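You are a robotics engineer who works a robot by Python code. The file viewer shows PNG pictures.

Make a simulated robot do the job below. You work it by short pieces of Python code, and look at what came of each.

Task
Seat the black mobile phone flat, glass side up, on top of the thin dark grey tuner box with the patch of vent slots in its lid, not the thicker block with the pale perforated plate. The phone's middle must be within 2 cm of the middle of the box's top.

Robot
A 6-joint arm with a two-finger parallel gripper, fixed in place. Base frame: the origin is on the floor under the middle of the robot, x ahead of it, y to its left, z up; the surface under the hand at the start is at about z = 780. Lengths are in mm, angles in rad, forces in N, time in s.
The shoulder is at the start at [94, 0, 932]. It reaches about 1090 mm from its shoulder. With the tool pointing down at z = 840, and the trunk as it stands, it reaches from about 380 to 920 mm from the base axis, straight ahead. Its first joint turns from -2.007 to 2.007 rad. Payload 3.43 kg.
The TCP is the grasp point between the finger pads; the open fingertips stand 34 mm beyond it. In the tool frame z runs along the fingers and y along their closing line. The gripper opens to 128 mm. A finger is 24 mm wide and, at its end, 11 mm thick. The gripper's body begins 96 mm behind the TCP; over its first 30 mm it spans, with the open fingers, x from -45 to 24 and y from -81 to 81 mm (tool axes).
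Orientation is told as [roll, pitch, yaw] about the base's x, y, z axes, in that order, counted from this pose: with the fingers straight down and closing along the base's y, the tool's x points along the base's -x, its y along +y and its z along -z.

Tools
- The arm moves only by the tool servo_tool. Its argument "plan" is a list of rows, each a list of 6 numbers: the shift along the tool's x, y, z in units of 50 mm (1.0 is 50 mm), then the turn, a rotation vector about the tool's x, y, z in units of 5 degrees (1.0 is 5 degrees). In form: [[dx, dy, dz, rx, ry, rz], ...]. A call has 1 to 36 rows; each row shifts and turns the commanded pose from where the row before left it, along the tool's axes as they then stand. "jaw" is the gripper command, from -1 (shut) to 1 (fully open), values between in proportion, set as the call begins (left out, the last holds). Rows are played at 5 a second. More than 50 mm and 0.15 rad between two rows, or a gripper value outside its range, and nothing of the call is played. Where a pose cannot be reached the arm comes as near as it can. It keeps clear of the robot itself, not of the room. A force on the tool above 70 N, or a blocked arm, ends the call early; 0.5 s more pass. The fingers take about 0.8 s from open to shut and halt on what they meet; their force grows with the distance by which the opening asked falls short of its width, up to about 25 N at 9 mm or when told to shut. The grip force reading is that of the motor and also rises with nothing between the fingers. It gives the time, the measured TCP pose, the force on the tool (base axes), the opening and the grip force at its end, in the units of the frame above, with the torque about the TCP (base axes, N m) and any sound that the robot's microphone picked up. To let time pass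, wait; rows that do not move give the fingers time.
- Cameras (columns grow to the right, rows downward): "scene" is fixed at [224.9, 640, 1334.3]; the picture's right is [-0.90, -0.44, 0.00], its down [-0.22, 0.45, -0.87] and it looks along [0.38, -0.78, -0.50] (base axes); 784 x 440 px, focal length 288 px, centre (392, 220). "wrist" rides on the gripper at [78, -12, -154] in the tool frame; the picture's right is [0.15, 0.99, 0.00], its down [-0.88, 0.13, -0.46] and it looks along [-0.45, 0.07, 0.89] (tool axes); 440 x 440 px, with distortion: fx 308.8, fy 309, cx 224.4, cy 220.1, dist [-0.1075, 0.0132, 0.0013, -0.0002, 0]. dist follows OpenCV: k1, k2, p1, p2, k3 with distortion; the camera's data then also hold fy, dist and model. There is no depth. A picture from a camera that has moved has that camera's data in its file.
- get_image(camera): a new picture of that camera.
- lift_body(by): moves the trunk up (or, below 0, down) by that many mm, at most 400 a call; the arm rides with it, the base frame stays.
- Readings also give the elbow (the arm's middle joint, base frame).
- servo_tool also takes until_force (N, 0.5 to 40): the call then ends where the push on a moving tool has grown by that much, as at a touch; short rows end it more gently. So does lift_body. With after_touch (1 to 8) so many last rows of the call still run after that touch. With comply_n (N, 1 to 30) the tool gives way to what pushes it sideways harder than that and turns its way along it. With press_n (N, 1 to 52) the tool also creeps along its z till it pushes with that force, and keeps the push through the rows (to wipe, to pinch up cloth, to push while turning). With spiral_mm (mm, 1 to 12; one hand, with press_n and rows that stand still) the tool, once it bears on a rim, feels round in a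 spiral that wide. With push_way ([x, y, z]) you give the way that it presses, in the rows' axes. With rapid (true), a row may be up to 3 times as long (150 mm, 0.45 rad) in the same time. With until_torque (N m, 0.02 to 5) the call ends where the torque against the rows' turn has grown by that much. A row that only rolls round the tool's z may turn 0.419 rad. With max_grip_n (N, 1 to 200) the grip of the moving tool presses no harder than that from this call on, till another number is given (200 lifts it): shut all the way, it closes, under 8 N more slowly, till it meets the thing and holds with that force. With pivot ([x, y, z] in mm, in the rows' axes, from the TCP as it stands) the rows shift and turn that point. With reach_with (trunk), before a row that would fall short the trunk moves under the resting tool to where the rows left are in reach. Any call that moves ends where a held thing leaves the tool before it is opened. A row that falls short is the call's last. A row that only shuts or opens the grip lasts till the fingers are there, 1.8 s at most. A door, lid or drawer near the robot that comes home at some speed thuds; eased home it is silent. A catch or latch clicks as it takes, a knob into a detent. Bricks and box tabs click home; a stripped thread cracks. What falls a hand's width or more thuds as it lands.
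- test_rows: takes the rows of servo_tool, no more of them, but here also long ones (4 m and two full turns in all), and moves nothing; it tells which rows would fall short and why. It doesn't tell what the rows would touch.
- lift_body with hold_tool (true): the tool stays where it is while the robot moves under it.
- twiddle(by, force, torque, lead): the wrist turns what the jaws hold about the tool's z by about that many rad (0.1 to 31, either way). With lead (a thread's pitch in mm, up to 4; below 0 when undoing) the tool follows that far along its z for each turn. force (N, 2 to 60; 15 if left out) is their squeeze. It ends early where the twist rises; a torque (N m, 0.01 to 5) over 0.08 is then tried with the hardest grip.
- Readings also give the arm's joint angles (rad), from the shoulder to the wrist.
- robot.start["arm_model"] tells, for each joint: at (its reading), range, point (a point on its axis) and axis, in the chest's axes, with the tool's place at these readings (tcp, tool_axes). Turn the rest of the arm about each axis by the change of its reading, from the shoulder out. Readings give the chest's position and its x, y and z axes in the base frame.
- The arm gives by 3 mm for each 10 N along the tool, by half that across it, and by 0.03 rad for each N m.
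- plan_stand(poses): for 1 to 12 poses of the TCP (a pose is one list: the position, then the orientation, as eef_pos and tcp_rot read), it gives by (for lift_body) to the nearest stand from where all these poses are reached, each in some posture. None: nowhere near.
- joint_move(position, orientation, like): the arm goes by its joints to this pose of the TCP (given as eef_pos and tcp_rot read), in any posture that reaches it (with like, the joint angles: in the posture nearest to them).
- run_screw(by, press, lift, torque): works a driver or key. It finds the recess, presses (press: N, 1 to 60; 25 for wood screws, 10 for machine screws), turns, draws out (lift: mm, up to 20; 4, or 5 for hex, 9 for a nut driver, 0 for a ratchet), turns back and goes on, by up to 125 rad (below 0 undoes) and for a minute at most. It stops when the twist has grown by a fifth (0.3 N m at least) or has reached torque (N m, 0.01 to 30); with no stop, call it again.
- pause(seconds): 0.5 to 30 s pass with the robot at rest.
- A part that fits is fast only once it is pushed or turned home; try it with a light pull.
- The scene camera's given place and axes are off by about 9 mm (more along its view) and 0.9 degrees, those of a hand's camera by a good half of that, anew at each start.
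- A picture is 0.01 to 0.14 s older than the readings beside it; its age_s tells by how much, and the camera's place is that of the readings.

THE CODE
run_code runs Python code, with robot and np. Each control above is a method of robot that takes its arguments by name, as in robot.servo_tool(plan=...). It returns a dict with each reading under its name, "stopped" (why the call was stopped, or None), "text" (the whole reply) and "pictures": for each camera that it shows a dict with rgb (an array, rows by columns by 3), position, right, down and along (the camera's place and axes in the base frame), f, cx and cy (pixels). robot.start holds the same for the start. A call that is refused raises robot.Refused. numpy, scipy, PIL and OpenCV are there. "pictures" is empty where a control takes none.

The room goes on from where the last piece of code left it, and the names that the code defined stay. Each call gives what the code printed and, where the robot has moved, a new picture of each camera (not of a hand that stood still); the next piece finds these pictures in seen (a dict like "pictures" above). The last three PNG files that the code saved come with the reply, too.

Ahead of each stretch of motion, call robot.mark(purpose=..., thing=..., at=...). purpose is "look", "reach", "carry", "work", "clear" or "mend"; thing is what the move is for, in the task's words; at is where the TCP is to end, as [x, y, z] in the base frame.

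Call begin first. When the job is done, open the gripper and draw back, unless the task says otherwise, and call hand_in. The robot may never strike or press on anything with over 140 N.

Request:
begin()

```text
The code runs in /workdir/runs/start0.
time_s: 0.0
eef_pos: [402.8, 223.8, 1079.4]
tcp_rot: [0.0, -0.002, 0.0]
contact_force: [0.8, 0.1, 0.9]
torque: [0.0, 0.0, 0.0]
gripper_width: 128.4
grasp_force: 0.0
joint angles: [-0.628, -0.19, 0.0, 1.908, 0.0, 1.424, 0.628]
elbow: [61.9, -21.1, 1349.5]
trunk travel left (down, up): [-447.0, 343.0]
chest position: [93.4, -0.2, 932.1]
chest axes: [[1.0, 0.0002, 0.0], [-0.0002, 1.0, -0.0001], [0.0, 0.0001, 1.0]]
at 0 s; pictures: scene, wrist
```

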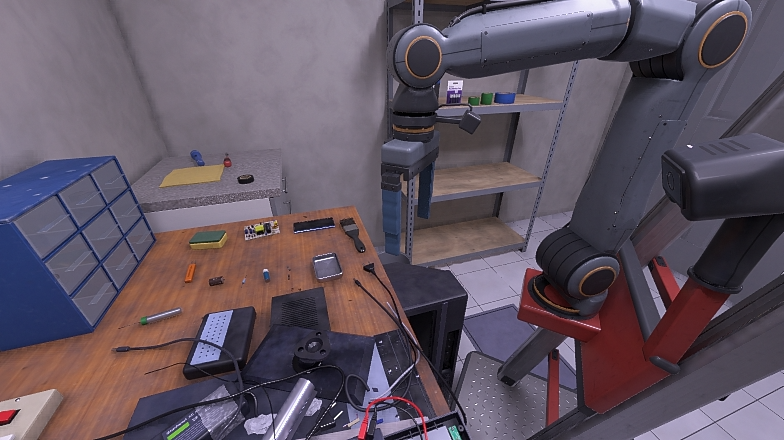

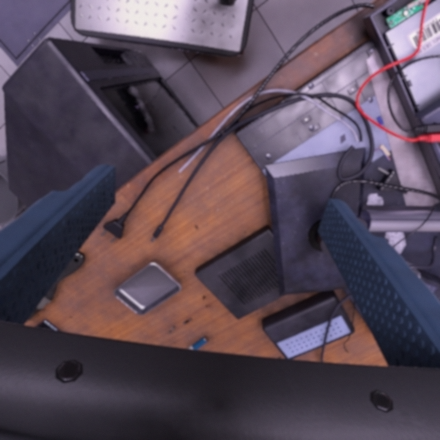

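```python
from PIL import Image
import cv2
print(robot.start.keys())
for k,v in robot.start['pictures'].items():
    print(k,{a:(b if a!='rgb' else b.shape) for a,b in v.items()})
print(robot.start['arm_model'])
s=robot.start['pictures']['scene']['rgb']; w=robot.start['pictures']['wrist']['rgb']
Image.fromarray(s[190:440,150:450]).resize((1200,1000),Image.LANCZOS).save('s.png')
Image.fromarray(w).resize((1100,1100),Image.LANCZOS).save('w.png')
```

```text
dict_keys(['stopped', 'text', 'time_s', 'eef_pos', 'tcp_rot', 'contact_force', 'torque', 'gripper_width', 'grasp_force', 'joint angles', 'elbow', 'trunk travel left (down, up)', 'chest position', 'chest axes', 'pictures', 'arm_model'])
scene {'position': array([ 224.9,  640. , 1334.3]), 'right': array([-0.8962, -0.4437,  0.    ]), 'down': array([-0.2214,  0.4473, -0.8666]), 'along': array([ 0.3845, -0.7766, -0.4991]), 'f': 287.7, 'cx': 392.0, 'cy': 220.0, 'age_s': 0.033, 'rgb': (440, 784, 3)}
wrist {'position': array([ 326.4,  212.9, 1234. ]), 'right': array([-1.470e-01,  9.891e-01, -4.000e-04]), 'down': array([0.8807, 0.131 , 0.4553]), 'along': array([ 0.4504,  0.0666, -0.8903]), 'f': 308.8, 'cx': 224.4, 'cy': 220.1, 'fy': 309.0, 'dist': array([-0.1075,  0.0132,  0.0013, -0.0002,  0.    ]), 'model': 'radial', 'age_s': 0.03, 'rgb': (440, 440, 3)}
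{'at': [-0.62849, -0.19076, 0.0, 1.90834, 0.0, 1.42401, 0.62867], 'range': [[-1.95477, 1.95477], [-0.31416, 2.70526], [0.0, 0.0], [0.03491, 2.56563], [-2.86234, 2.86234], [-2.00713, 2.00713], [-3.00197, 3.00197]], 'point': [[0.0, -0.1, -99.9], [0.0, -0.1, 0.1], [-19.3, -14.2, 123.8], [-31.8, -23.3, 420.3], [80.6, 58.4, 441.2], [309.1, 224.6, 399.4], [309.1, 224.6, 329.4]], 'axis': [[0.0, 0.0001, -1.0], [-0.588, 0.8089, 0.0001], [0.0, 0.0, 0.0], [-0.588, 0.8089, 0.0001], [0.8002, 0.5816, -0.1463], [-0.588, 0.8089, 0.0], [0.0, 0.0, -1.0]], 'slides': [False, False, False, False, False, False, False], 'tcp': [309.1, 224.6, 148.4], 'tool_axes': [[-1.0, 0.0001, 0.0], [0.0001, 1.0, 0.0], [0.0, 0.0, -1.0]]}
at 0 s; pictures: s.png, w.png
```

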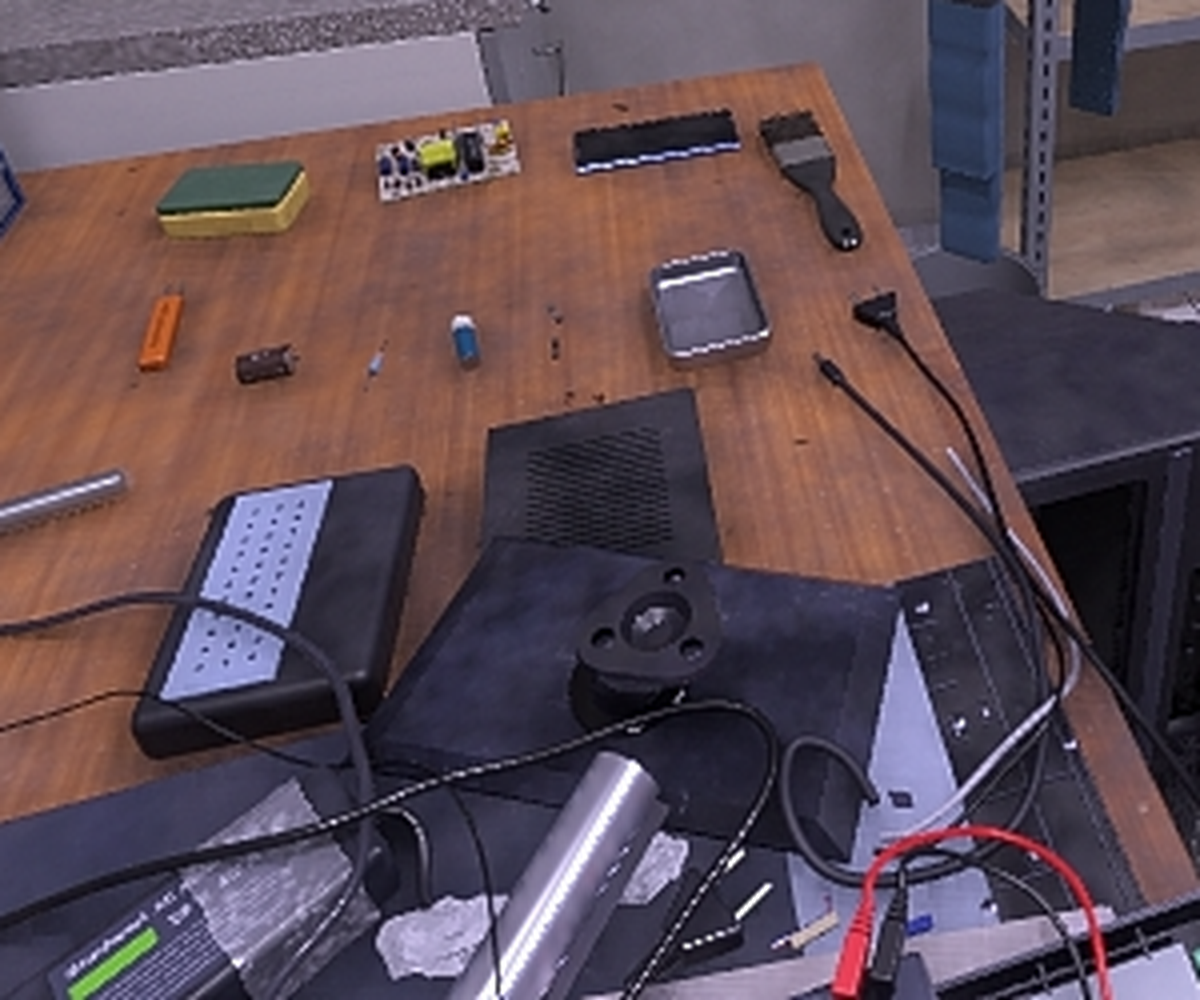

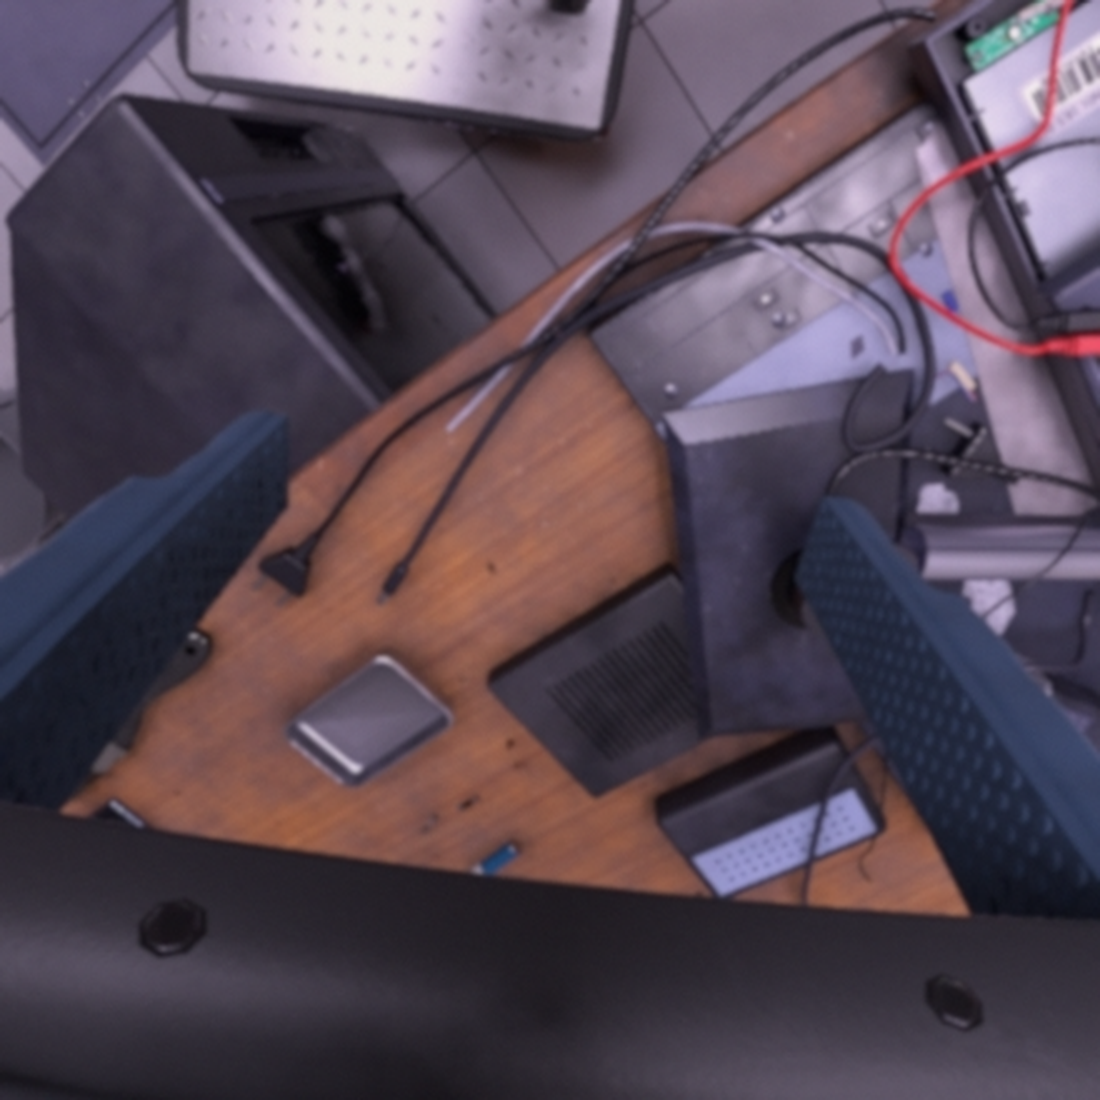

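```python
from scipy.spatial.transform import Rotation as Rot
def ray(p,u,v):
    if 'dist' in p:
        K=np.array([[p['f'],0,p['cx']],[0,p['fy'],p['cy']],[0,0,1]])
        x,y=cv2.undistortPoints(np.array([[[u,v]]],float),K,np.array(p['dist']))[0,0]
    else:
        x,y=(u-p['cx'])/p['f'],(v-p['cy'])/p['f']
    d=x*np.array(p['right'])+y*np.array(p['down'])+np.array(p['along'])
    return np.array(p['position']),d/np.linalg.norm(d)
def onz(p,u,v,z):
    o,d=ray(p,u,v); return o+d*(z-o[2])/d[2]
def proj(p,X):
    X=np.atleast_2d(X)-np.array(p['position'])
    c=np.stack([X@p['right'],X@p['down'],X@p['along']],1)
    if 'dist' in p:
        K=np.array([[p['f'],0,p['cx']],[0,p['fy'],p['cy']],[0,0,1]])
        return cv2.projectPoints(c,np.zeros(3),np.zeros(3),K,np.array(p['dist']))[0][:,0]
    return np.stack([c[:,0]/c[:,2]*p['f']+p['cx'],c[:,1]/c[:,2]*p['f']+p['cy']],1)
def tri(obs):
    A=np.zeros((3,3));b=np.zeros(3);R=[]
    for p,u,v in obs:
        o,d=ray(p,u,v);M=np.eye(3)-np.outer(d,d);A+=M;b+=M@o;R.append((M,o))
    X=np.linalg.solve(A,b)
    return X,[round(float(np.linalg.norm(M@(X-o))),1) for M,o in R]
def crop(img,x0,y0,x1,y1,k,name,gamma=1.0):
    c=img[y0:y1,x0:x1].astype(float)/255
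    c=(np.clip(c,0,1)**gamma*255).astype(np.uint8)
    Image.fromarray(c).resize(((x1-x0)*k,(y1-y0)*k),Image.BICUBIC).save(name)
def avg(cam,n=6):
    ps=[robot.get_image(camera=cam)['pictures'][cam] for i in range(n)]
    p=dict(ps[-1]); p['rgb']=np.mean([q['rgb'].astype(float) for q in ps],0); return p
np.set_printoptions(precision=1,suppress=True)
S0=avg('scene');W0=avg('wrist')
crop(S0['rgb'],280,205,380,255,12,'a.png',0.7)
crop(S0['rgb'],235,275,385,385,8,'b.png',0.6)
crop(W0['rgb'],180,200,320,330,8,'c.png',0.6)
```

```text
at 0 s; pictures: a.png, b.png, c.png
```

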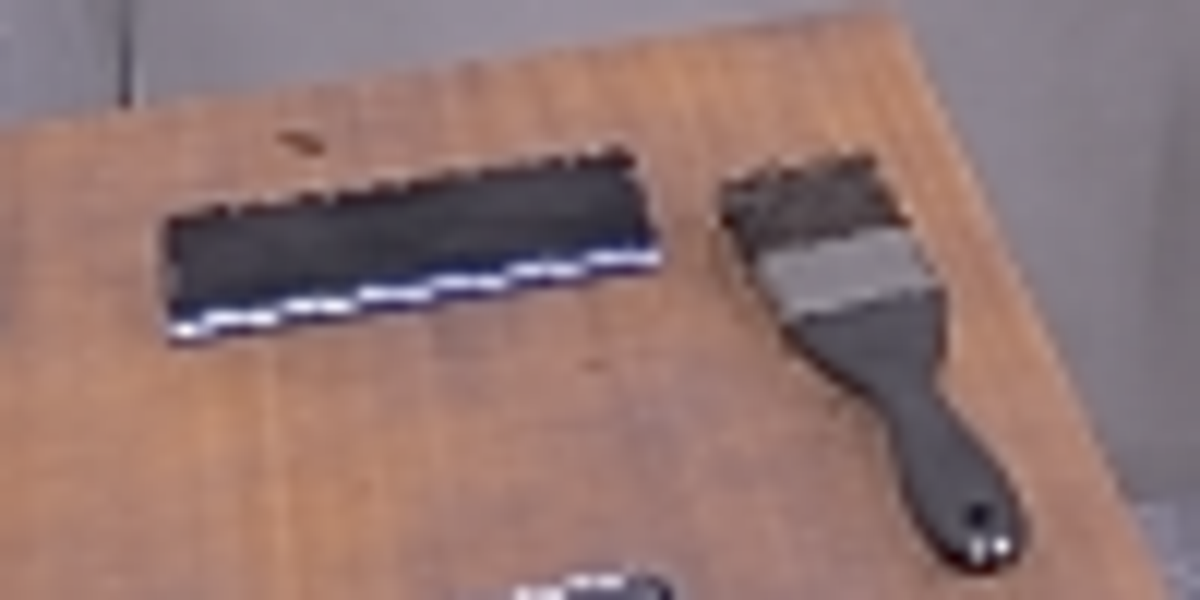

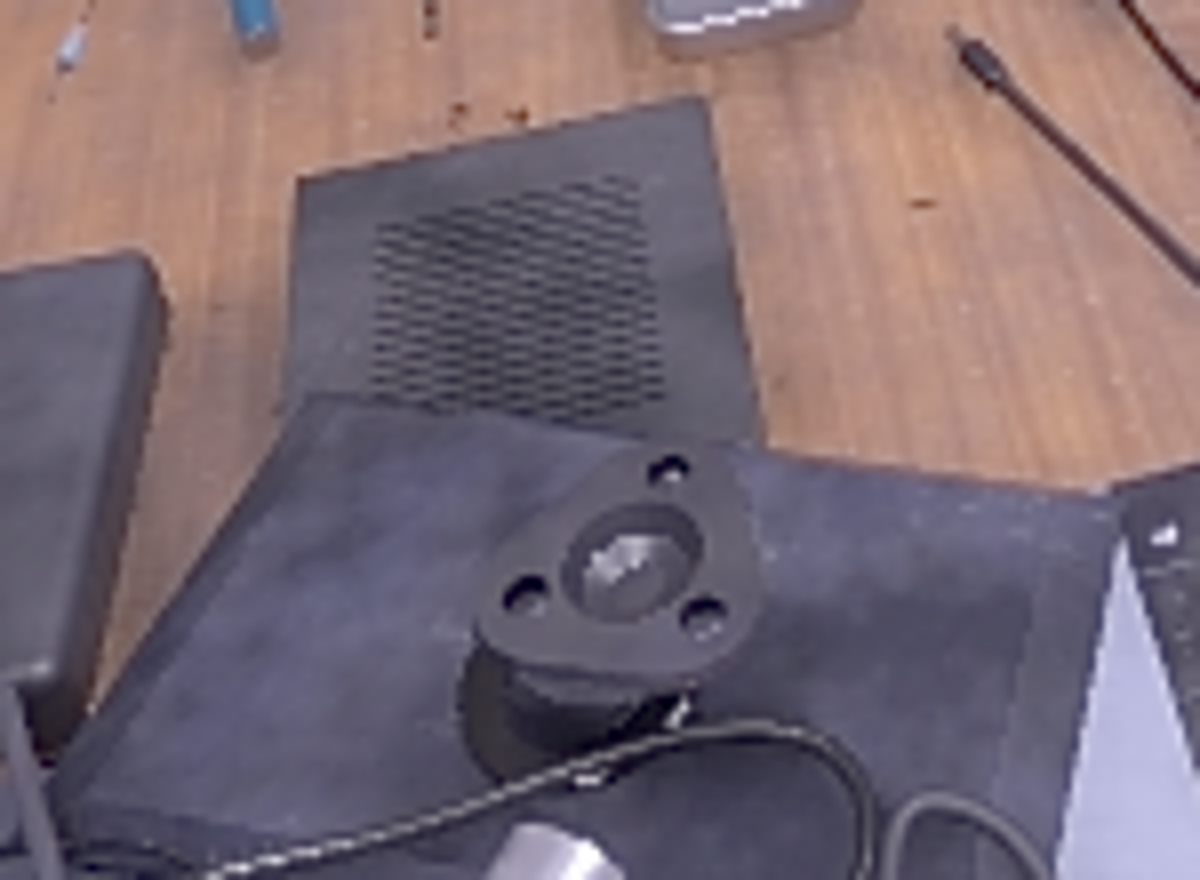

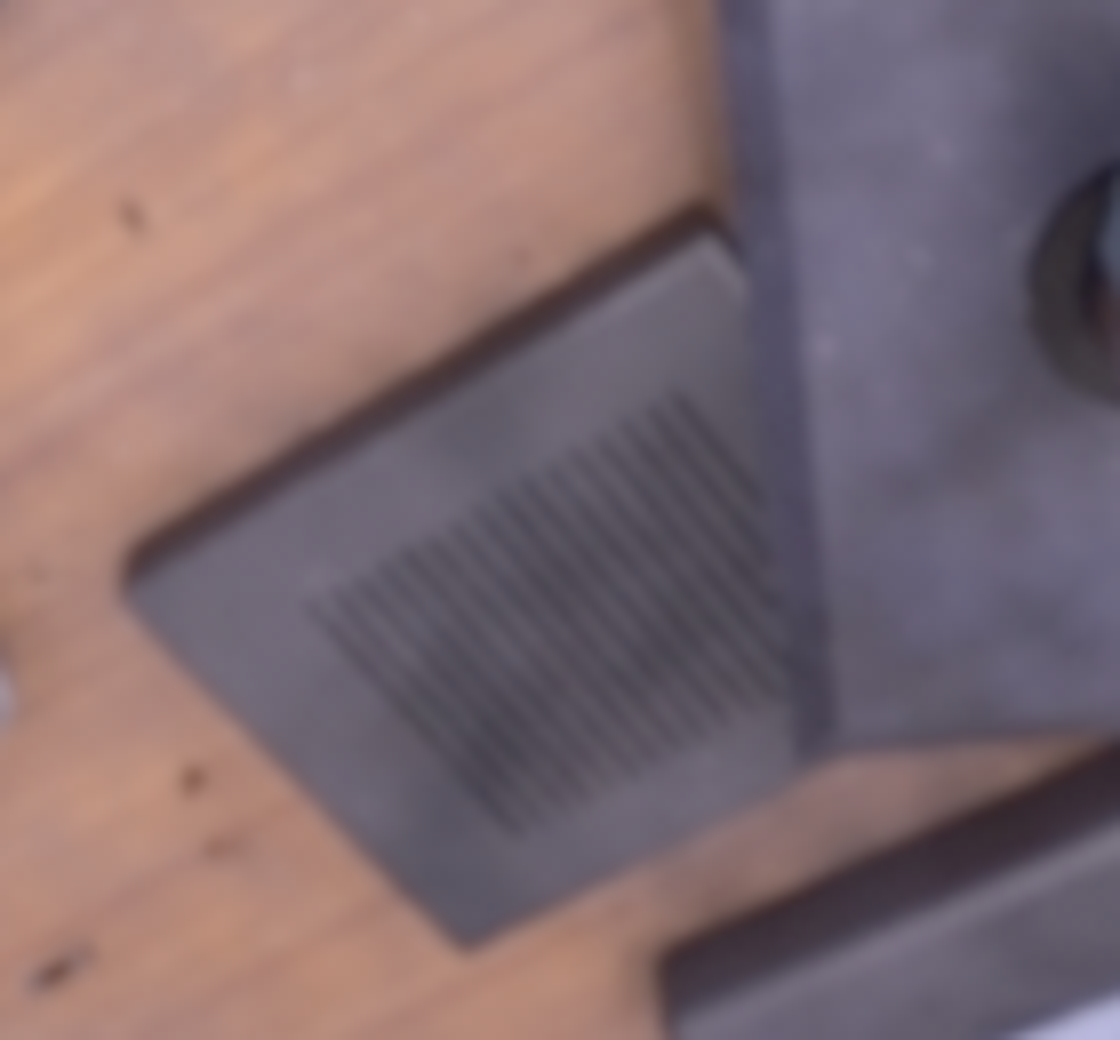

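```python
sb=lambda x,y:(S0,235+x/8-.5,275+y/8-.5)
wc=lambda x,y:(W0,180+x/8-.5,200+y/8-.5)
sa=lambda x,y:(S0,280+x/12-.5,205+y/12-.5)
pairs={'boxA':(sb(706,95),wc(125,595)),'boxB':(sb(298,180),wc(468,952)),'spot1':(sb(922,204),wc(130,215)),'spot2':(sb(517,116),wc(192,780)),'spot3':(sb(430,20),wc(55,970)),
'footcorner':(sb(305,395),wc(803,765)),'vent1':(sb(635,172),wc(305,600)),'vent2':(sb(378,228),wc(515,835)),
'footc2':(sb(1118,497),(W0,660/2.5-.5,420/2.5-.5))}
for k,v in pairs.items(): print(k,*tri(v), onz(*v[0],780), onz(*v[1],780))
for z in (780,790,800):
    print(z,[onz(*wc(*q),z) for q in [(125,595),(468,952),(710,232),(305,600),(515,835),(675,392)]])
print('phone')
for q in [(165,217),(632,148),(660,252),(170,328)]: print(onz(*sa(*q),789))
```

```text
boxA [645.4 210.4 807.2] [5.1, 5.1] [660.3 190.7 780. ] [672.6 210.3 780. ]
boxB [734.  299.4 809.8] [5.0, 5.0] [755.5 282.5 780. ] [770.2 306.1 780. ]
spot1 [568.6 201.1 782.5] [4.2, 4.2] [565.3 200.3 780. ] [574.8 201.3 780. ]
spot2 [711.  231.2 788.2] [4.9, 4.9] [711.6 227.5 780. ] [724.7 231.6 780. ]
spot3 [776.  205.  786.5] [6.4, 6.4] [773.4 203.7 780. ] [791.9 204.6 780. ]
footcorner [665.3 361.9 813.4] [5.0, 5.0] [686.7 345.8 780. ] [699.2 375.  780. ]
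vent1 [642.7 248.4 806.7] [4.1, 4.1] [658.4 230.4 780. ] [667.8 251.  780. ]
vent2 [696.6 303.6 810.1] [5.2, 5.2] [716.3 286.7 780. ] [730.4 310.8 780. ]
footc2 [446.4 287.3 806.5] [3.9, 3.9] [453.1 269.8 780. ] [458.1 292.7 780. ]
780 [array([672.6, 210.3, 780. ]), array([770.2, 306.1, 780. ]), array([560.9, 322. , 780. ]), array([667.8, 251. , 780. ]), array([730.4, 310.8, 780. ]), array([600.7, 322.8, 780. ])]
790 [array([664.9, 210.4, 790. ]), array([760.4, 304.1, 790. ]), array([555.7, 319.6, 790. ]), array([660.3, 250.2, 790. ]), array([721.5, 308.7, 790. ]), array([594.7, 320.4, 790. ])]
800 [array([657.3, 210.4, 800. ]), array([750.6, 302. , 800. ]), array([550.6, 317.2, 800. ]), array([652.8, 249.3, 800. ]), array([712.6, 306.5, 800. ]), array([588.7, 318. , 800. ])]
phone
[967.3 -27.3 789. ]
[ 863.5 -127.7  789. ]
[816.4 -78.4 789. ]
[920.1  21.5 789. ]
at 0 s; pictures: none, as the robot has not moved
```

```python
R0=np.diag([-1.,1,-1])
def Rm(rpy): return Rot.from_euler('xyz',rpy).as_matrix()@R0
state=dict(robot.start)
def rows_to(wps,p0=None,r0=None,step=35,ang=0.11,ease=True):
    p=np.array(state['eef_pos'] if p0 is None else p0,float); R=Rm(state['tcp_rot'] if r0 is None else r0)
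    rows=[]
    for P,rpy in wps:
        P=np.array(P,float);R1=Rm(rpy); rv=Rot.from_matrix(R.T@R1).as_rotvec()
        n=max(1,int(np.ceil(max(np.linalg.norm(P-p)/step,np.linalg.norm(rv)/ang))))
        w=np.ones(n)
        if ease and n>=2: w=np.r_[.5,np.ones(n-1),.5]
        w/=w.sum(); d=P-p
        for f in w:
            rows.append(list(R.T@(d*f)/50)+list(rv*f/np.radians(5)))
            R=R@Rot.from_rotvec(rv*f).as_matrix()
        p=P
    return [[float(a) for a in r] for r in rows]
def show(r):
    for k in ['stopped','time_s','eef_pos','tcp_rot','contact_force','torque','gripper_width','grasp_force','joint angles']:
        v=r.get(k); print(k,v.tolist() if hasattr(v,'tolist') else v)
def go(wps,step=35,ang=0.11,ease=True,**kw):
    global state
    r=robot.servo_tool(plan=rows_to(wps,step=step,ang=ang,ease=ease),**kw); state=r; print(r['text']); return r
Rs=Rm(robot.start['tcp_rot'])
def fakecam(P,rpy):
    R=Rm(rpy)@Rs.T; p=dict(W0)
    p['position']=np.array(P)+R@(W0['position']-np.array(robot.start['eef_pos']))
    for k in('right','down','along'): p[k]=R@W0[k]
    return p
yaw=np.radians(44)
pre=np.array([885,-58,905.])
print(robot.test_rows(plan=rows_to([(pre,[0,0,yaw]),([895,-53,812],[0,0,yaw])]))['text'])
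print(robot.plan_stand(poses=[[*pre,0,0,yaw],[895,-53,812,0,0,yaw],[650,300,835,0,0,.35]])['text'])
P0=np.array(state['eef_pos'])
for f in (.2,.3,.4,.5,.7,1):
    c=fakecam(P0+(pre-P0)*f,[0,0,yaw*f])
    print(f,proj(c,[[657,210,800],[750,302,800],[550,317,800],[675,365,805]]).round().tolist(),proj(c,[[967,-27,789],[863,-128,789],[816,-78,789],[920,21,789]]).round().tolist())
```

```text
every row is in reach
by: None
0.2 [[220.0, 242.0], [256.0, 301.0], [314.0, 199.0], [309.0, 277.0]] [[59.0, 337.0], [6.0, 284.0], [32.0, 271.0], [84.0, 327.0]]
0.3 [[242.0, 227.0], [272.0, 293.0], [347.0, 187.0], [331.0, 271.0]] [[53.0, 322.0], [0.0, 260.0], [32.0, 247.0], [83.0, 312.0]]
0.4 [[271.0, 213.0], [293.0, 288.0], [385.0, 179.0], [357.0, 267.0]] [[52.0, 305.0], [0.0, 233.0], [37.0, 221.0], [86.0, 296.0]]
0.5 [[307.0, 203.0], [318.0, 284.0], [426.0, 175.0], [387.0, 267.0]] [[55.0, 289.0], [6.0, 205.0], [49.0, 194.0], [94.0, 281.0]]
0.7 [[397.0, 196.0], [381.0, 287.0], [514.0, 186.0], [453.0, 277.0]] [[80.0, 258.0], [43.0, 146.0], [103.0, 140.0], [130.0, 254.0]]
1 [[536.0, 235.0], [480.0, 324.0], [625.0, 249.0], [542.0, 324.0]] [[178.0, 232.0], [193.0, 78.0], [275.0, 92.0], [244.0, 240.0]]
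at 0 s; pictures: scene, wrist
```

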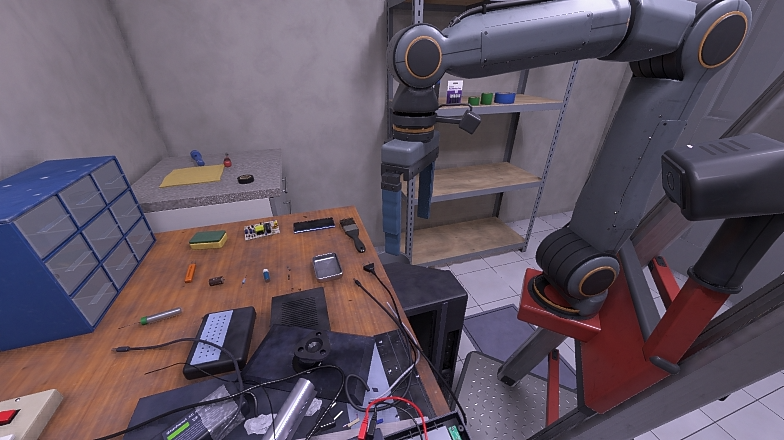

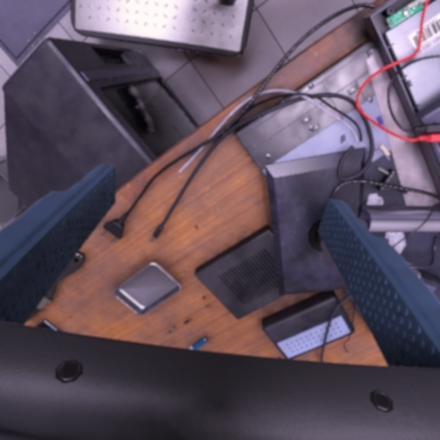

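```python
for ps in [[*pre,0,0,yaw],[895,-53,812,0,0,yaw],[650,300,835,0,0,.35]]:
    print(robot.plan_stand(poses=[[float(a) for a in ps]])['text'])
print(robot.test_rows(plan=rows_to([(pre,[0,0,yaw]),([895,-53,812],[0,0,yaw]),([890,-50,880],[0,0,yaw]),([650,300,890],[0,0,.35]),([650,300,835],[0,0,.35])],step=100,ang=.3,ease=False))['text'])
for P,y in [([570,170,1020],25),([600,160,1010],30),([600,130,1010],35),([620,120,1000],44),([580,140,1015],30)]:
    c=fakecam(P,[0,0,np.radians(y)])
    print(P,y,proj(c,[[657,210,800],[750,302,800],[550,317,800],[675,365,805]]).round().tolist())
```

```text
by: None
by: None
by: 0.0
every row is in reach
[570, 170, 1020] 25 [[213.0, 207.0], [231.0, 284.0], [326.0, 186.0], [295.0, 271.0]]
[600, 160, 1010] 30 [[227.0, 197.0], [236.0, 279.0], [345.0, 185.0], [303.0, 270.0]]
[600, 130, 1010] 35 [[239.0, 212.0], [239.0, 290.0], [352.0, 209.0], [304.0, 286.0]]
[620, 120, 1000] 44 [[244.0, 213.0], [229.0, 293.0], [356.0, 227.0], [296.0, 297.0]]
[580, 140, 1015] 30 [[229.0, 215.0], [238.0, 292.0], [342.0, 204.0], [302.0, 283.0]]
at 0 s; pictures: scene, wrist
```

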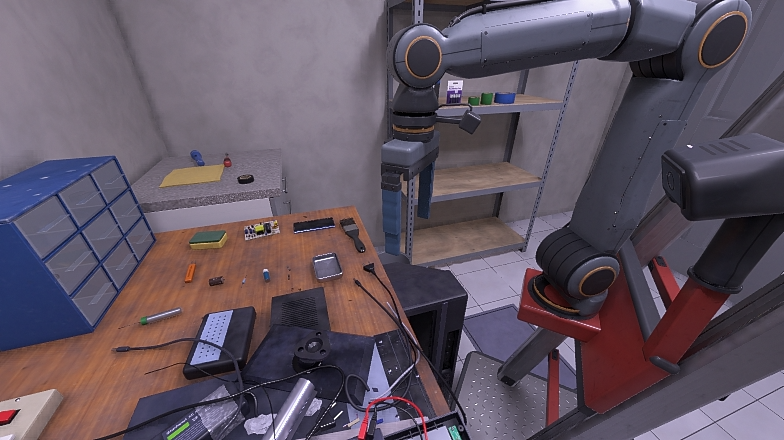

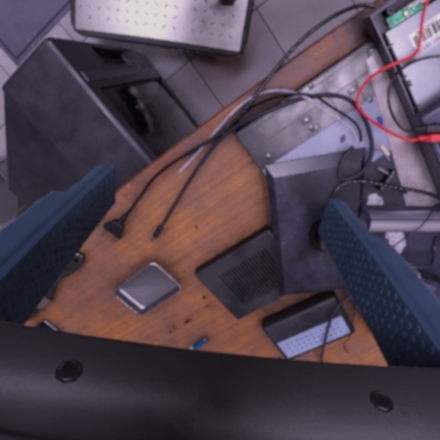

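```python
robot.mark(purpose="reach",thing="black mobile phone",at=[893,-53,816])
r=go([([595,160,1000],[0,0,np.radians(29)])])
W1=avg('wrist');S1=avg('scene')
crop(W1['rgb'],0,0,440,440,3,'a.png',0.7)
crop(W1['rgb'],200,170,360,320,8,'c.png',0.6)
```

```text
time_s: 2.1
eef_pos: [595.3, 160.2, 1000.2]
tcp_rot: [0.008, 0.003, 0.507]
contact_force: [0.6, 0.6, 1.2]
torque: [-0.02, -0.01, -0.03]
gripper_width: 128.4
grasp_force: 0.2
joint angles: [-0.307, 0.178, 0.0, 1.7, 0.007, 1.267, -0.202]
elbow: [201.2, 33.9, 1339.5]
joints allow a turn about the tool's z of: [3.142, -2.793]
trunk travel left (down, up): [-447.0, 343.0]
chest position: [93.4, -0.1, 932.1]
chest axes: [[1.0, 0.0, -0.0001], [0.0, 1.0, -0.0002], [0.0001, 0.0002, 1.0]]
at 2 s; pictures: scene, wrist, a.png, c.png
```

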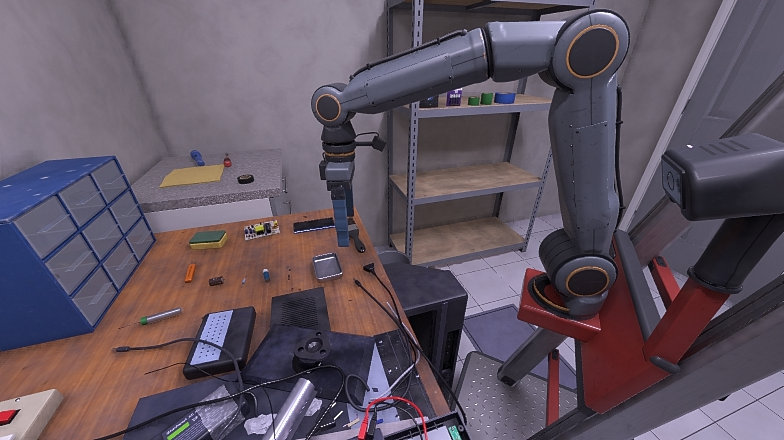

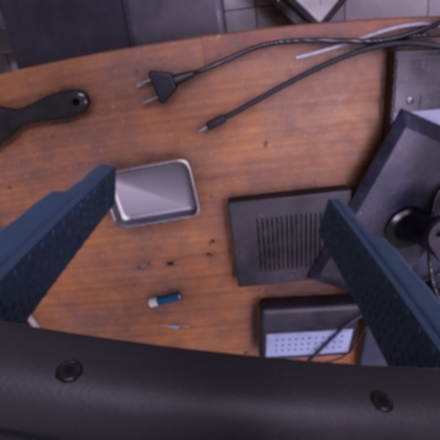

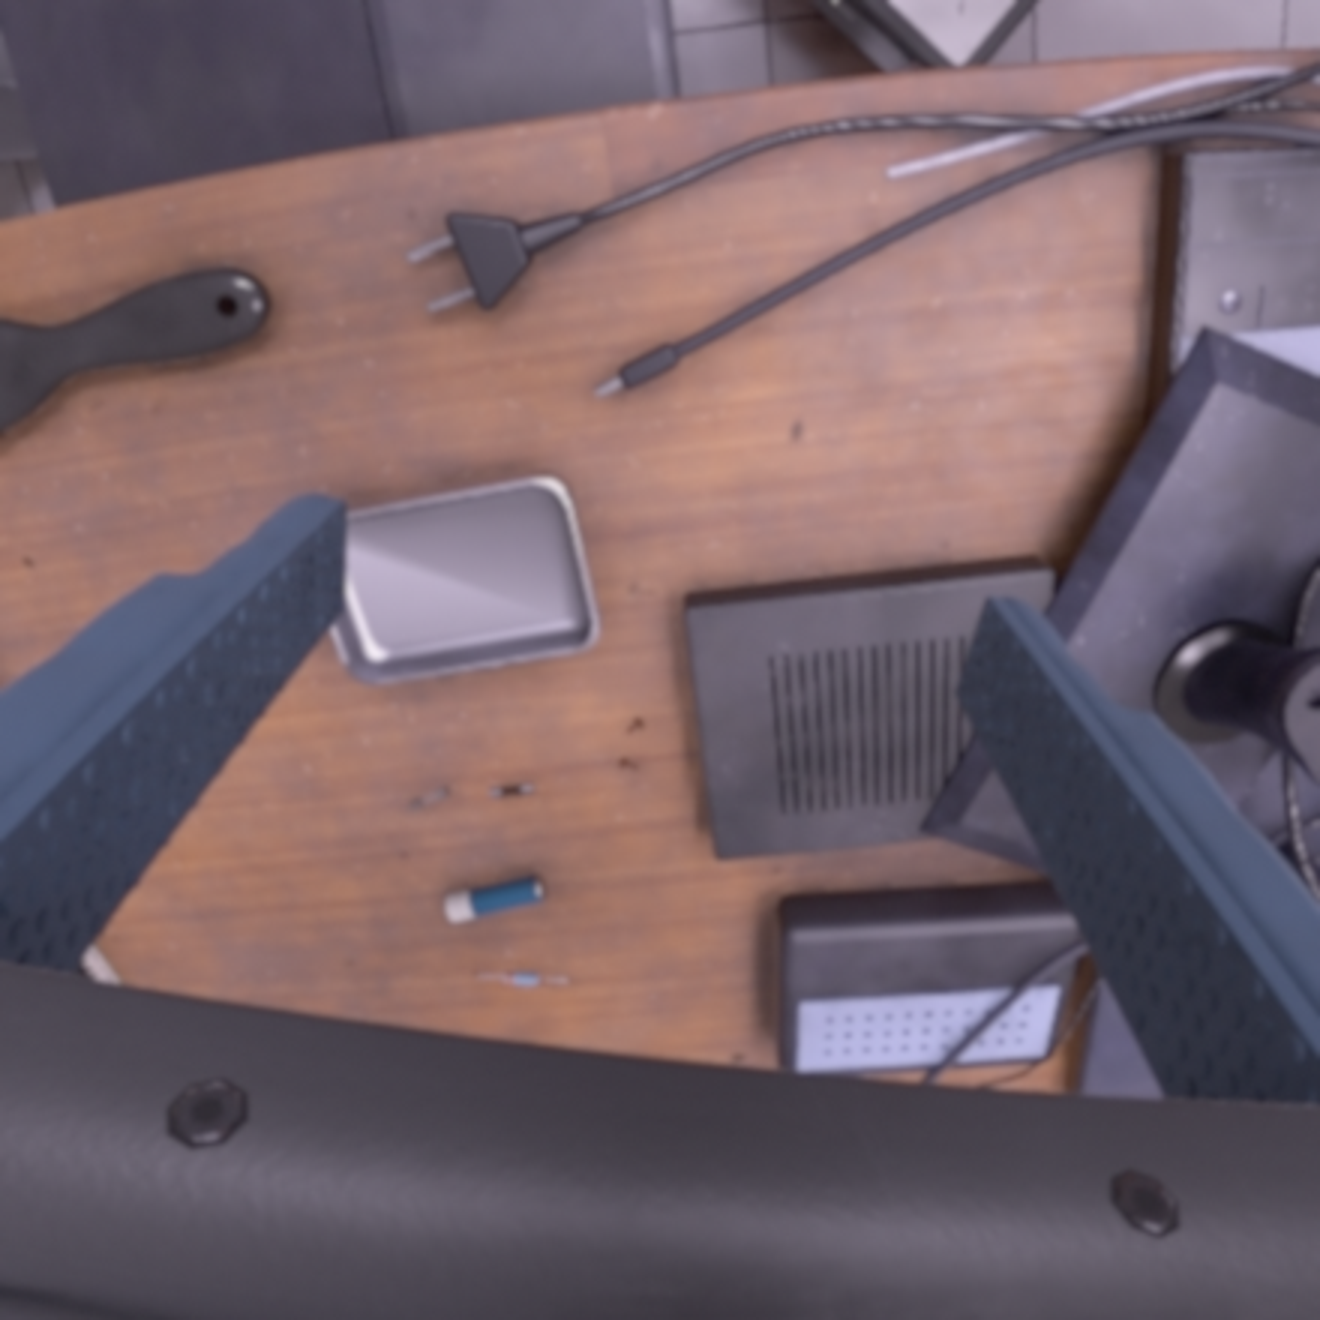

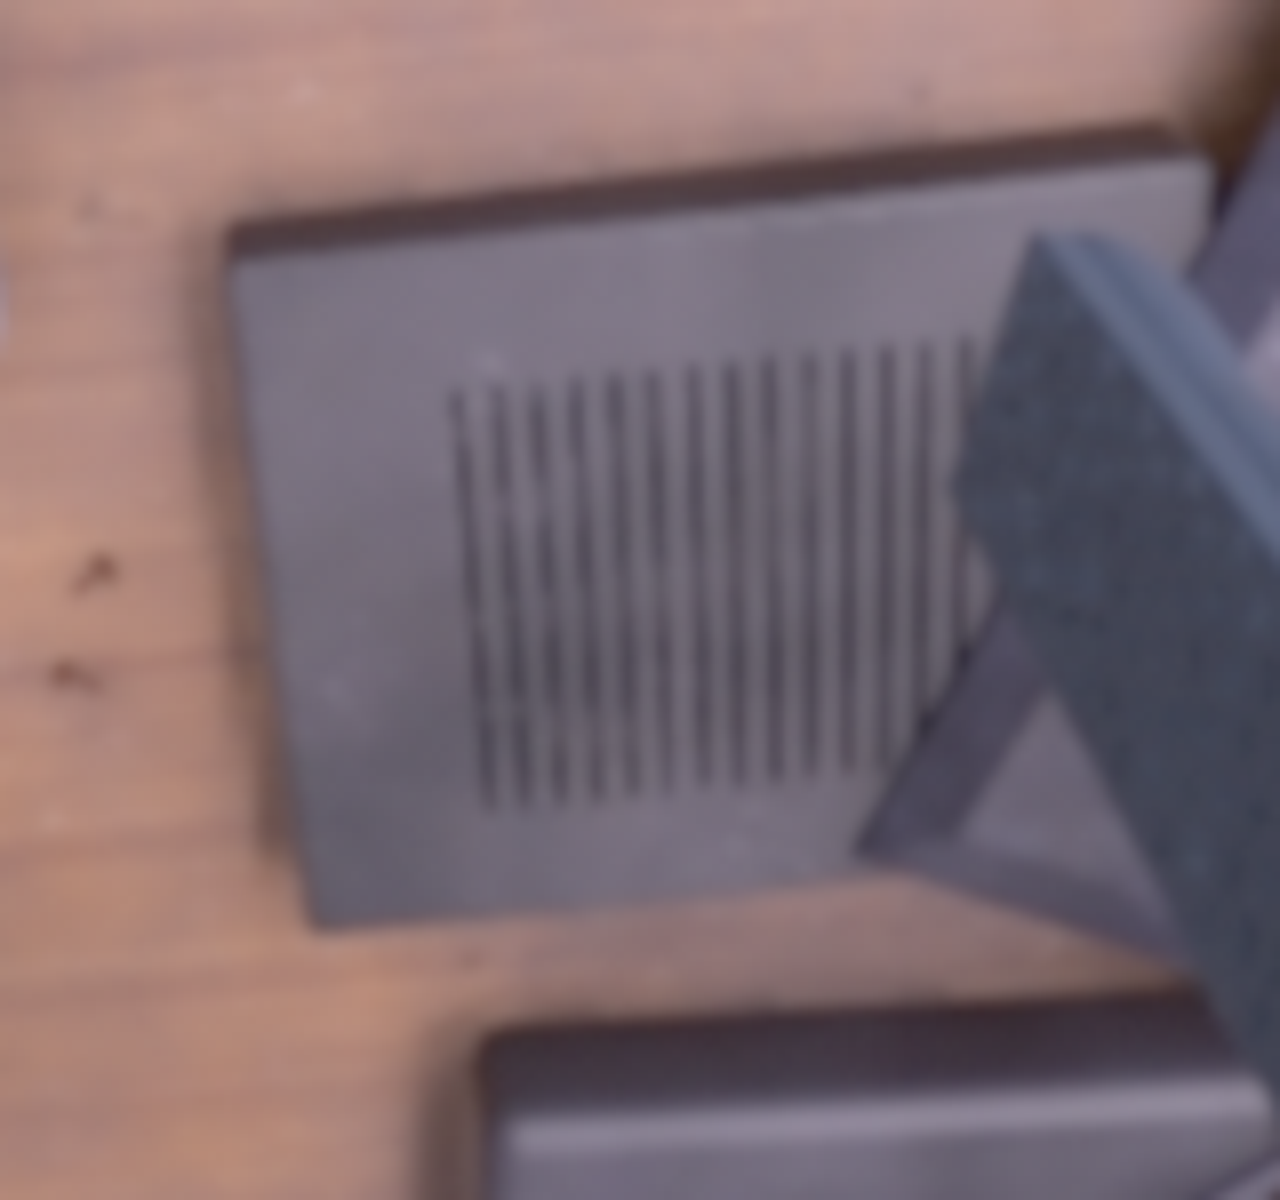

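```python
w1=lambda x,y:(W1,200+x/8-.5,170+y/8-.5)
w1a=lambda x,y:(W1,x/3-.5,y/3-.5)
obs={'boxA':[wc(125,595),w1(230,265),sb(706,95)],'boxB':[wc(468,952),w1(312,935),sb(298,180)],'boxD':[wc(712,230),w1(1208,152)],
'spot1':[wc(130,215),w1a(797,431),sb(922,204)],'spot2':[wc(192,780),w1(102,568),sb(517,116)],'spot3':[wc(55,970),w1a(512,790),sb(430,20)],
'footcorner':[wc(800,765),w1(855,855),sb(305,395)],'vent1':[wc(305,600),w1(455,388)],'vent2':[wc(515,835),w1(490,812)],
'footc2':[(W0,660/2.5-.5,415/2.5-.5),w1a(1204,326),sb(1118,497)],'foottop':[wc(838,735),w1(955,838)]}
for k,v in obs.items(): print(k,*tri(v[:2]))
r=go([([880,-58,900],[0,0,yaw])],jaw=0.55)
W2=avg('wrist');S2=avg('scene')
crop(W2['rgb'],0,0,440,440,3,'a.png',0.7)
```

```text
boxA [650.3 210.7 809.5] [0.3, 0.3]
boxB [742.8 300.9 809.3] [1.1, 1.1]
boxD [544.4 315.2 812.1] [0.8, 0.8]
spot1 [568.8 202.5 792.2] [1.2, 1.2]
spot2 [712.  231.5 795.3] [0.7, 0.7]
spot3 [776.3 205.6 796.4] [1.1, 1.1]
footcorner [669.8 361.6 816.4] [0.4, 0.4]
vent1 [643.6 249.1 813.7] [1.2, 1.2]
vent2 [699.7 304.1 816.4] [1.5, 1.5]
footc2 [444.7 286.3 819.1] [1.3, 1.3]
foottop [652.5 364.5 826.9] [0.9, 0.9]
time_s: 5.2
eef_pos: [879.5, -60.2, 904.1]
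tcp_rot: [-0.007, 0.001, 0.767]
contact_force: [0.4, 0.6, 0.5]
torque: [0.0, 0.01, 0.0]
gripper_width: 99.2
grasp_force: 0.0
joint angles: [0.073, 0.944, 0.0, 0.702, -0.005, 1.491, -0.84]
elbow: [454.7, -24.0, 1147.1]
joints allow a turn about the tool's z of: [3.84, -2.094]
trunk travel left (down, up): [-447.0, 343.0]
chest position: [93.4, -0.2, 932.1]
chest axes: [[1.0, 0.0, -0.0001], [0.0, 1.0, -0.0001], [0.0001, 0.0001, 1.0]]
at 5 s; pictures: scene, wrist, a.png
```

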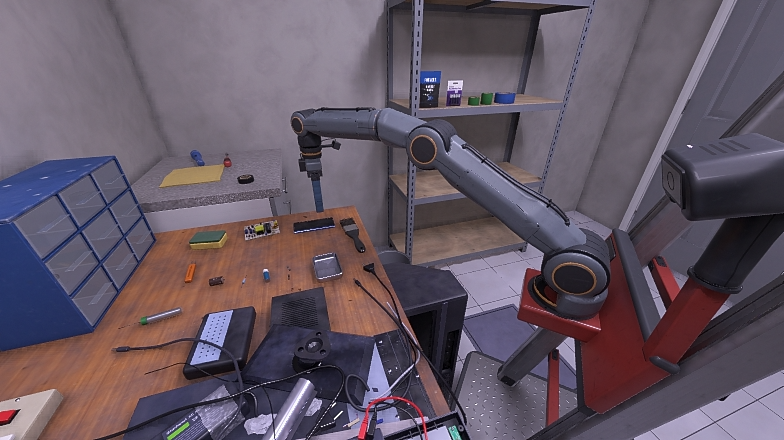

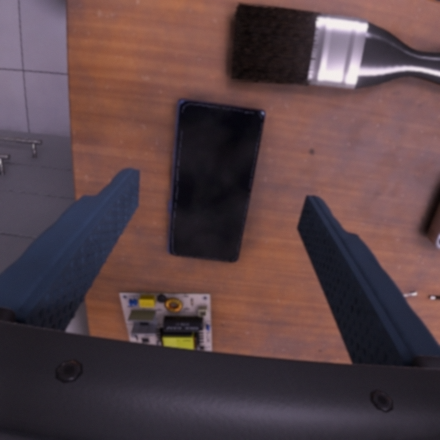

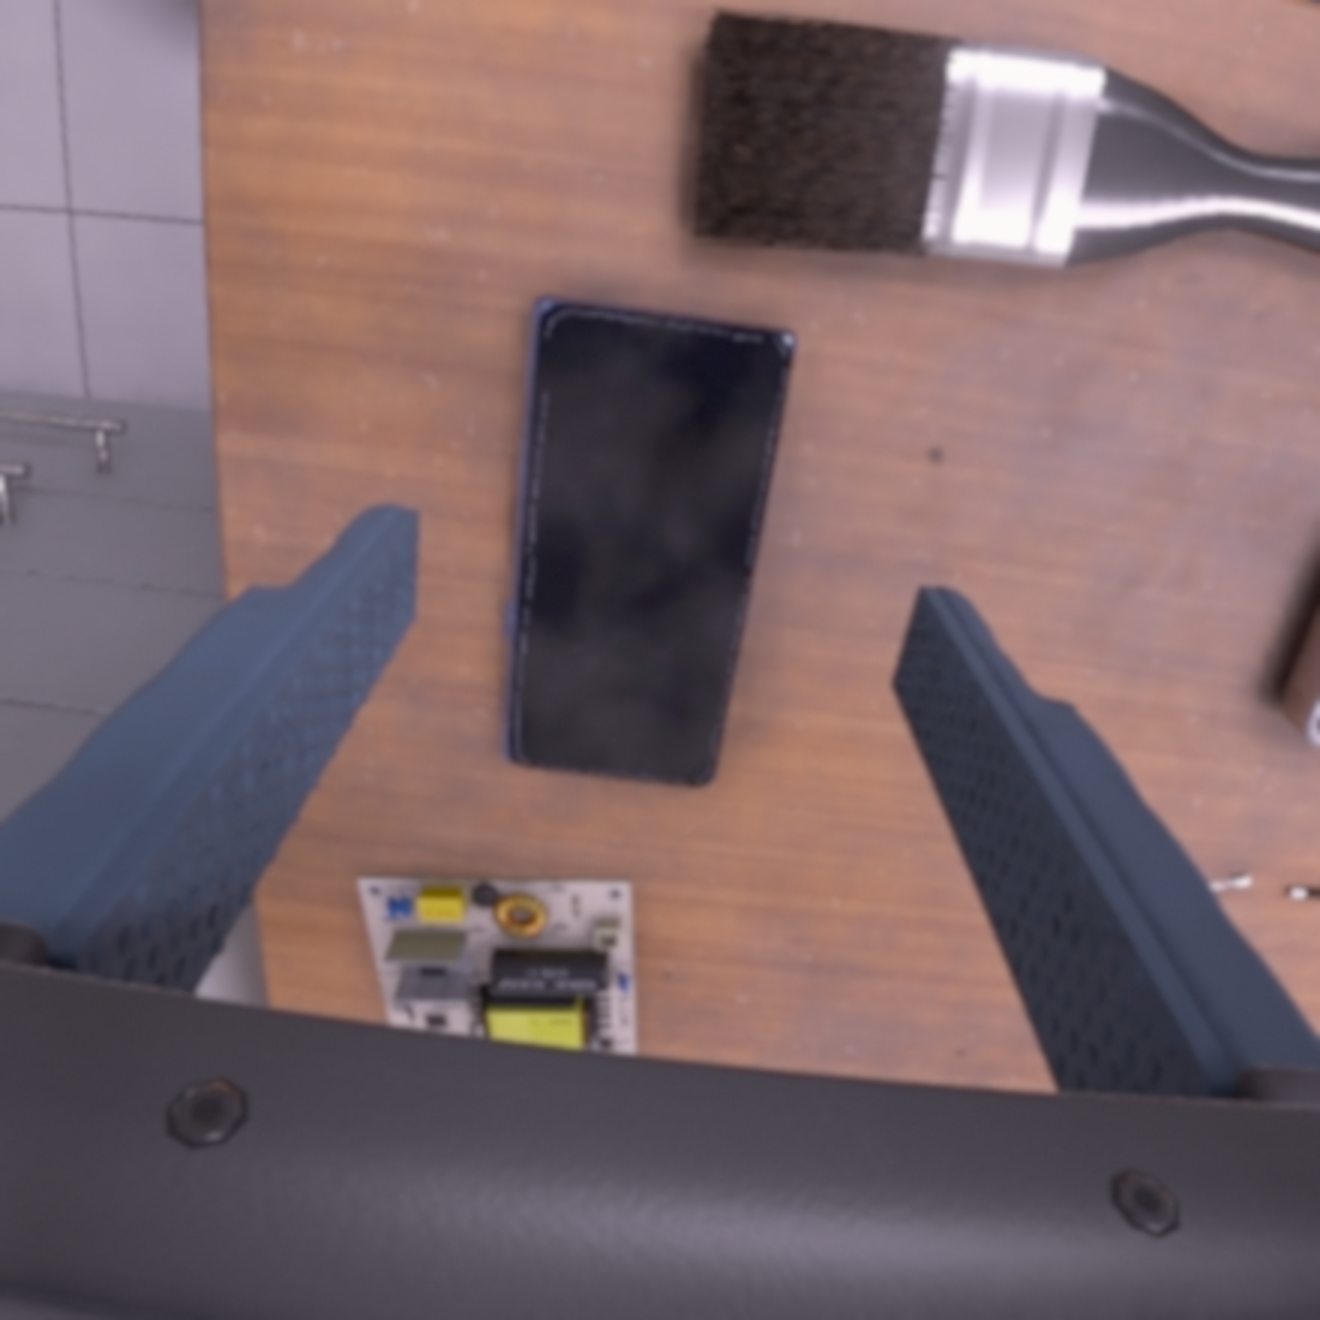

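```python
from scipy.optimize import least_squares
w2a=lambda x,y:(W2,x/3-.5,y/3-.5)
poses={id(W0):(robot.start['eef_pos'],robot.start['tcp_rot']),id(W1):([595.3,160.2,1000.2],[0.008,0.003,0.507]),id(W2):(state['eef_pos'],state['tcp_rot'])}
for W,wd in((W1,128.4),(W2,99.2)):
    P,rp=poses[id(W)]
    print(((proj(W,[np.array(P)+Rm(rp)@np.array([x,y*wd/2,34]) for y in(-1,1) for x in (12,-12)])+.5)*3).round())
crop(W2['rgb'],150,85,285,275,7,'a.png',0.55)
def ortho(p,z,x0,x1,y0,y1,s=1.):
    xs=np.arange(x0,x1,s);ys=np.arange(y0,y1,s);X,Y=np.meshgrid(xs,ys,indexing='ij')
    Pp=np.stack([X.ravel(),Y.ravel(),np.full(X.size,z)],1)
    c=Pp-p['position'];c=np.stack([c@p['right'],c@p['down'],c@p['along']],1)
    x,y=c[:,0]/c[:,2],c[:,1]/c[:,2]
    if 'dist' in p:
        k1,k2,p1,p2,_=p['dist'];r2=x*x+y*y;g=1+k1*r2+k2*r2*r2
        x,y=x*g+2*p1*x*y+p2*(r2+2*x*x),y*g+p1*(r2+2*y*y)+2*p2*x*y
    u=(x*p['f']+p['cx']).reshape(X.shape).astype(np.float32);v=(y*p.get('fy',p['f'])+p['cy']).reshape(X.shape).astype(np.float32)
    return cv2.remap(p['rgb'].astype(np.float32),u,v,cv2.INTER_CUBIC)
ims=[ortho(p,790,560,1080,-200,330,.8) for p in (W0,W1,W2,S0)]
Image.fromarray((np.clip(np.vstack([np.hstack(ims[:2]),np.hstack(ims[2:])])/255,0,1)**.7*255).astype(np.uint8)).save('b.png')
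crop(S2['rgb'],280,150,360,245,11,'c.png',0.7)
P,rp=poses[id(W2)]
print(((proj(S2,[np.array(P)+Rm(rp)@np.array([x,y*(99.2/2+11*(y>0)),34]) for y in(-1,1) for x in (12,-12)])+.5-[280,150])*11).round())
```

```text
[[380. 493.]
 [378. 597.]
 [969. 577.]
 [939. 672.]]
[[446. 510.]
 [442. 613.]
 [903. 573.]
 [877. 670.]]
[[412. 534.]
 [339. 544.]
 [443. 683.]
 [363. 694.]]
at 5 s; pictures: a.png, b.png, c.png
```

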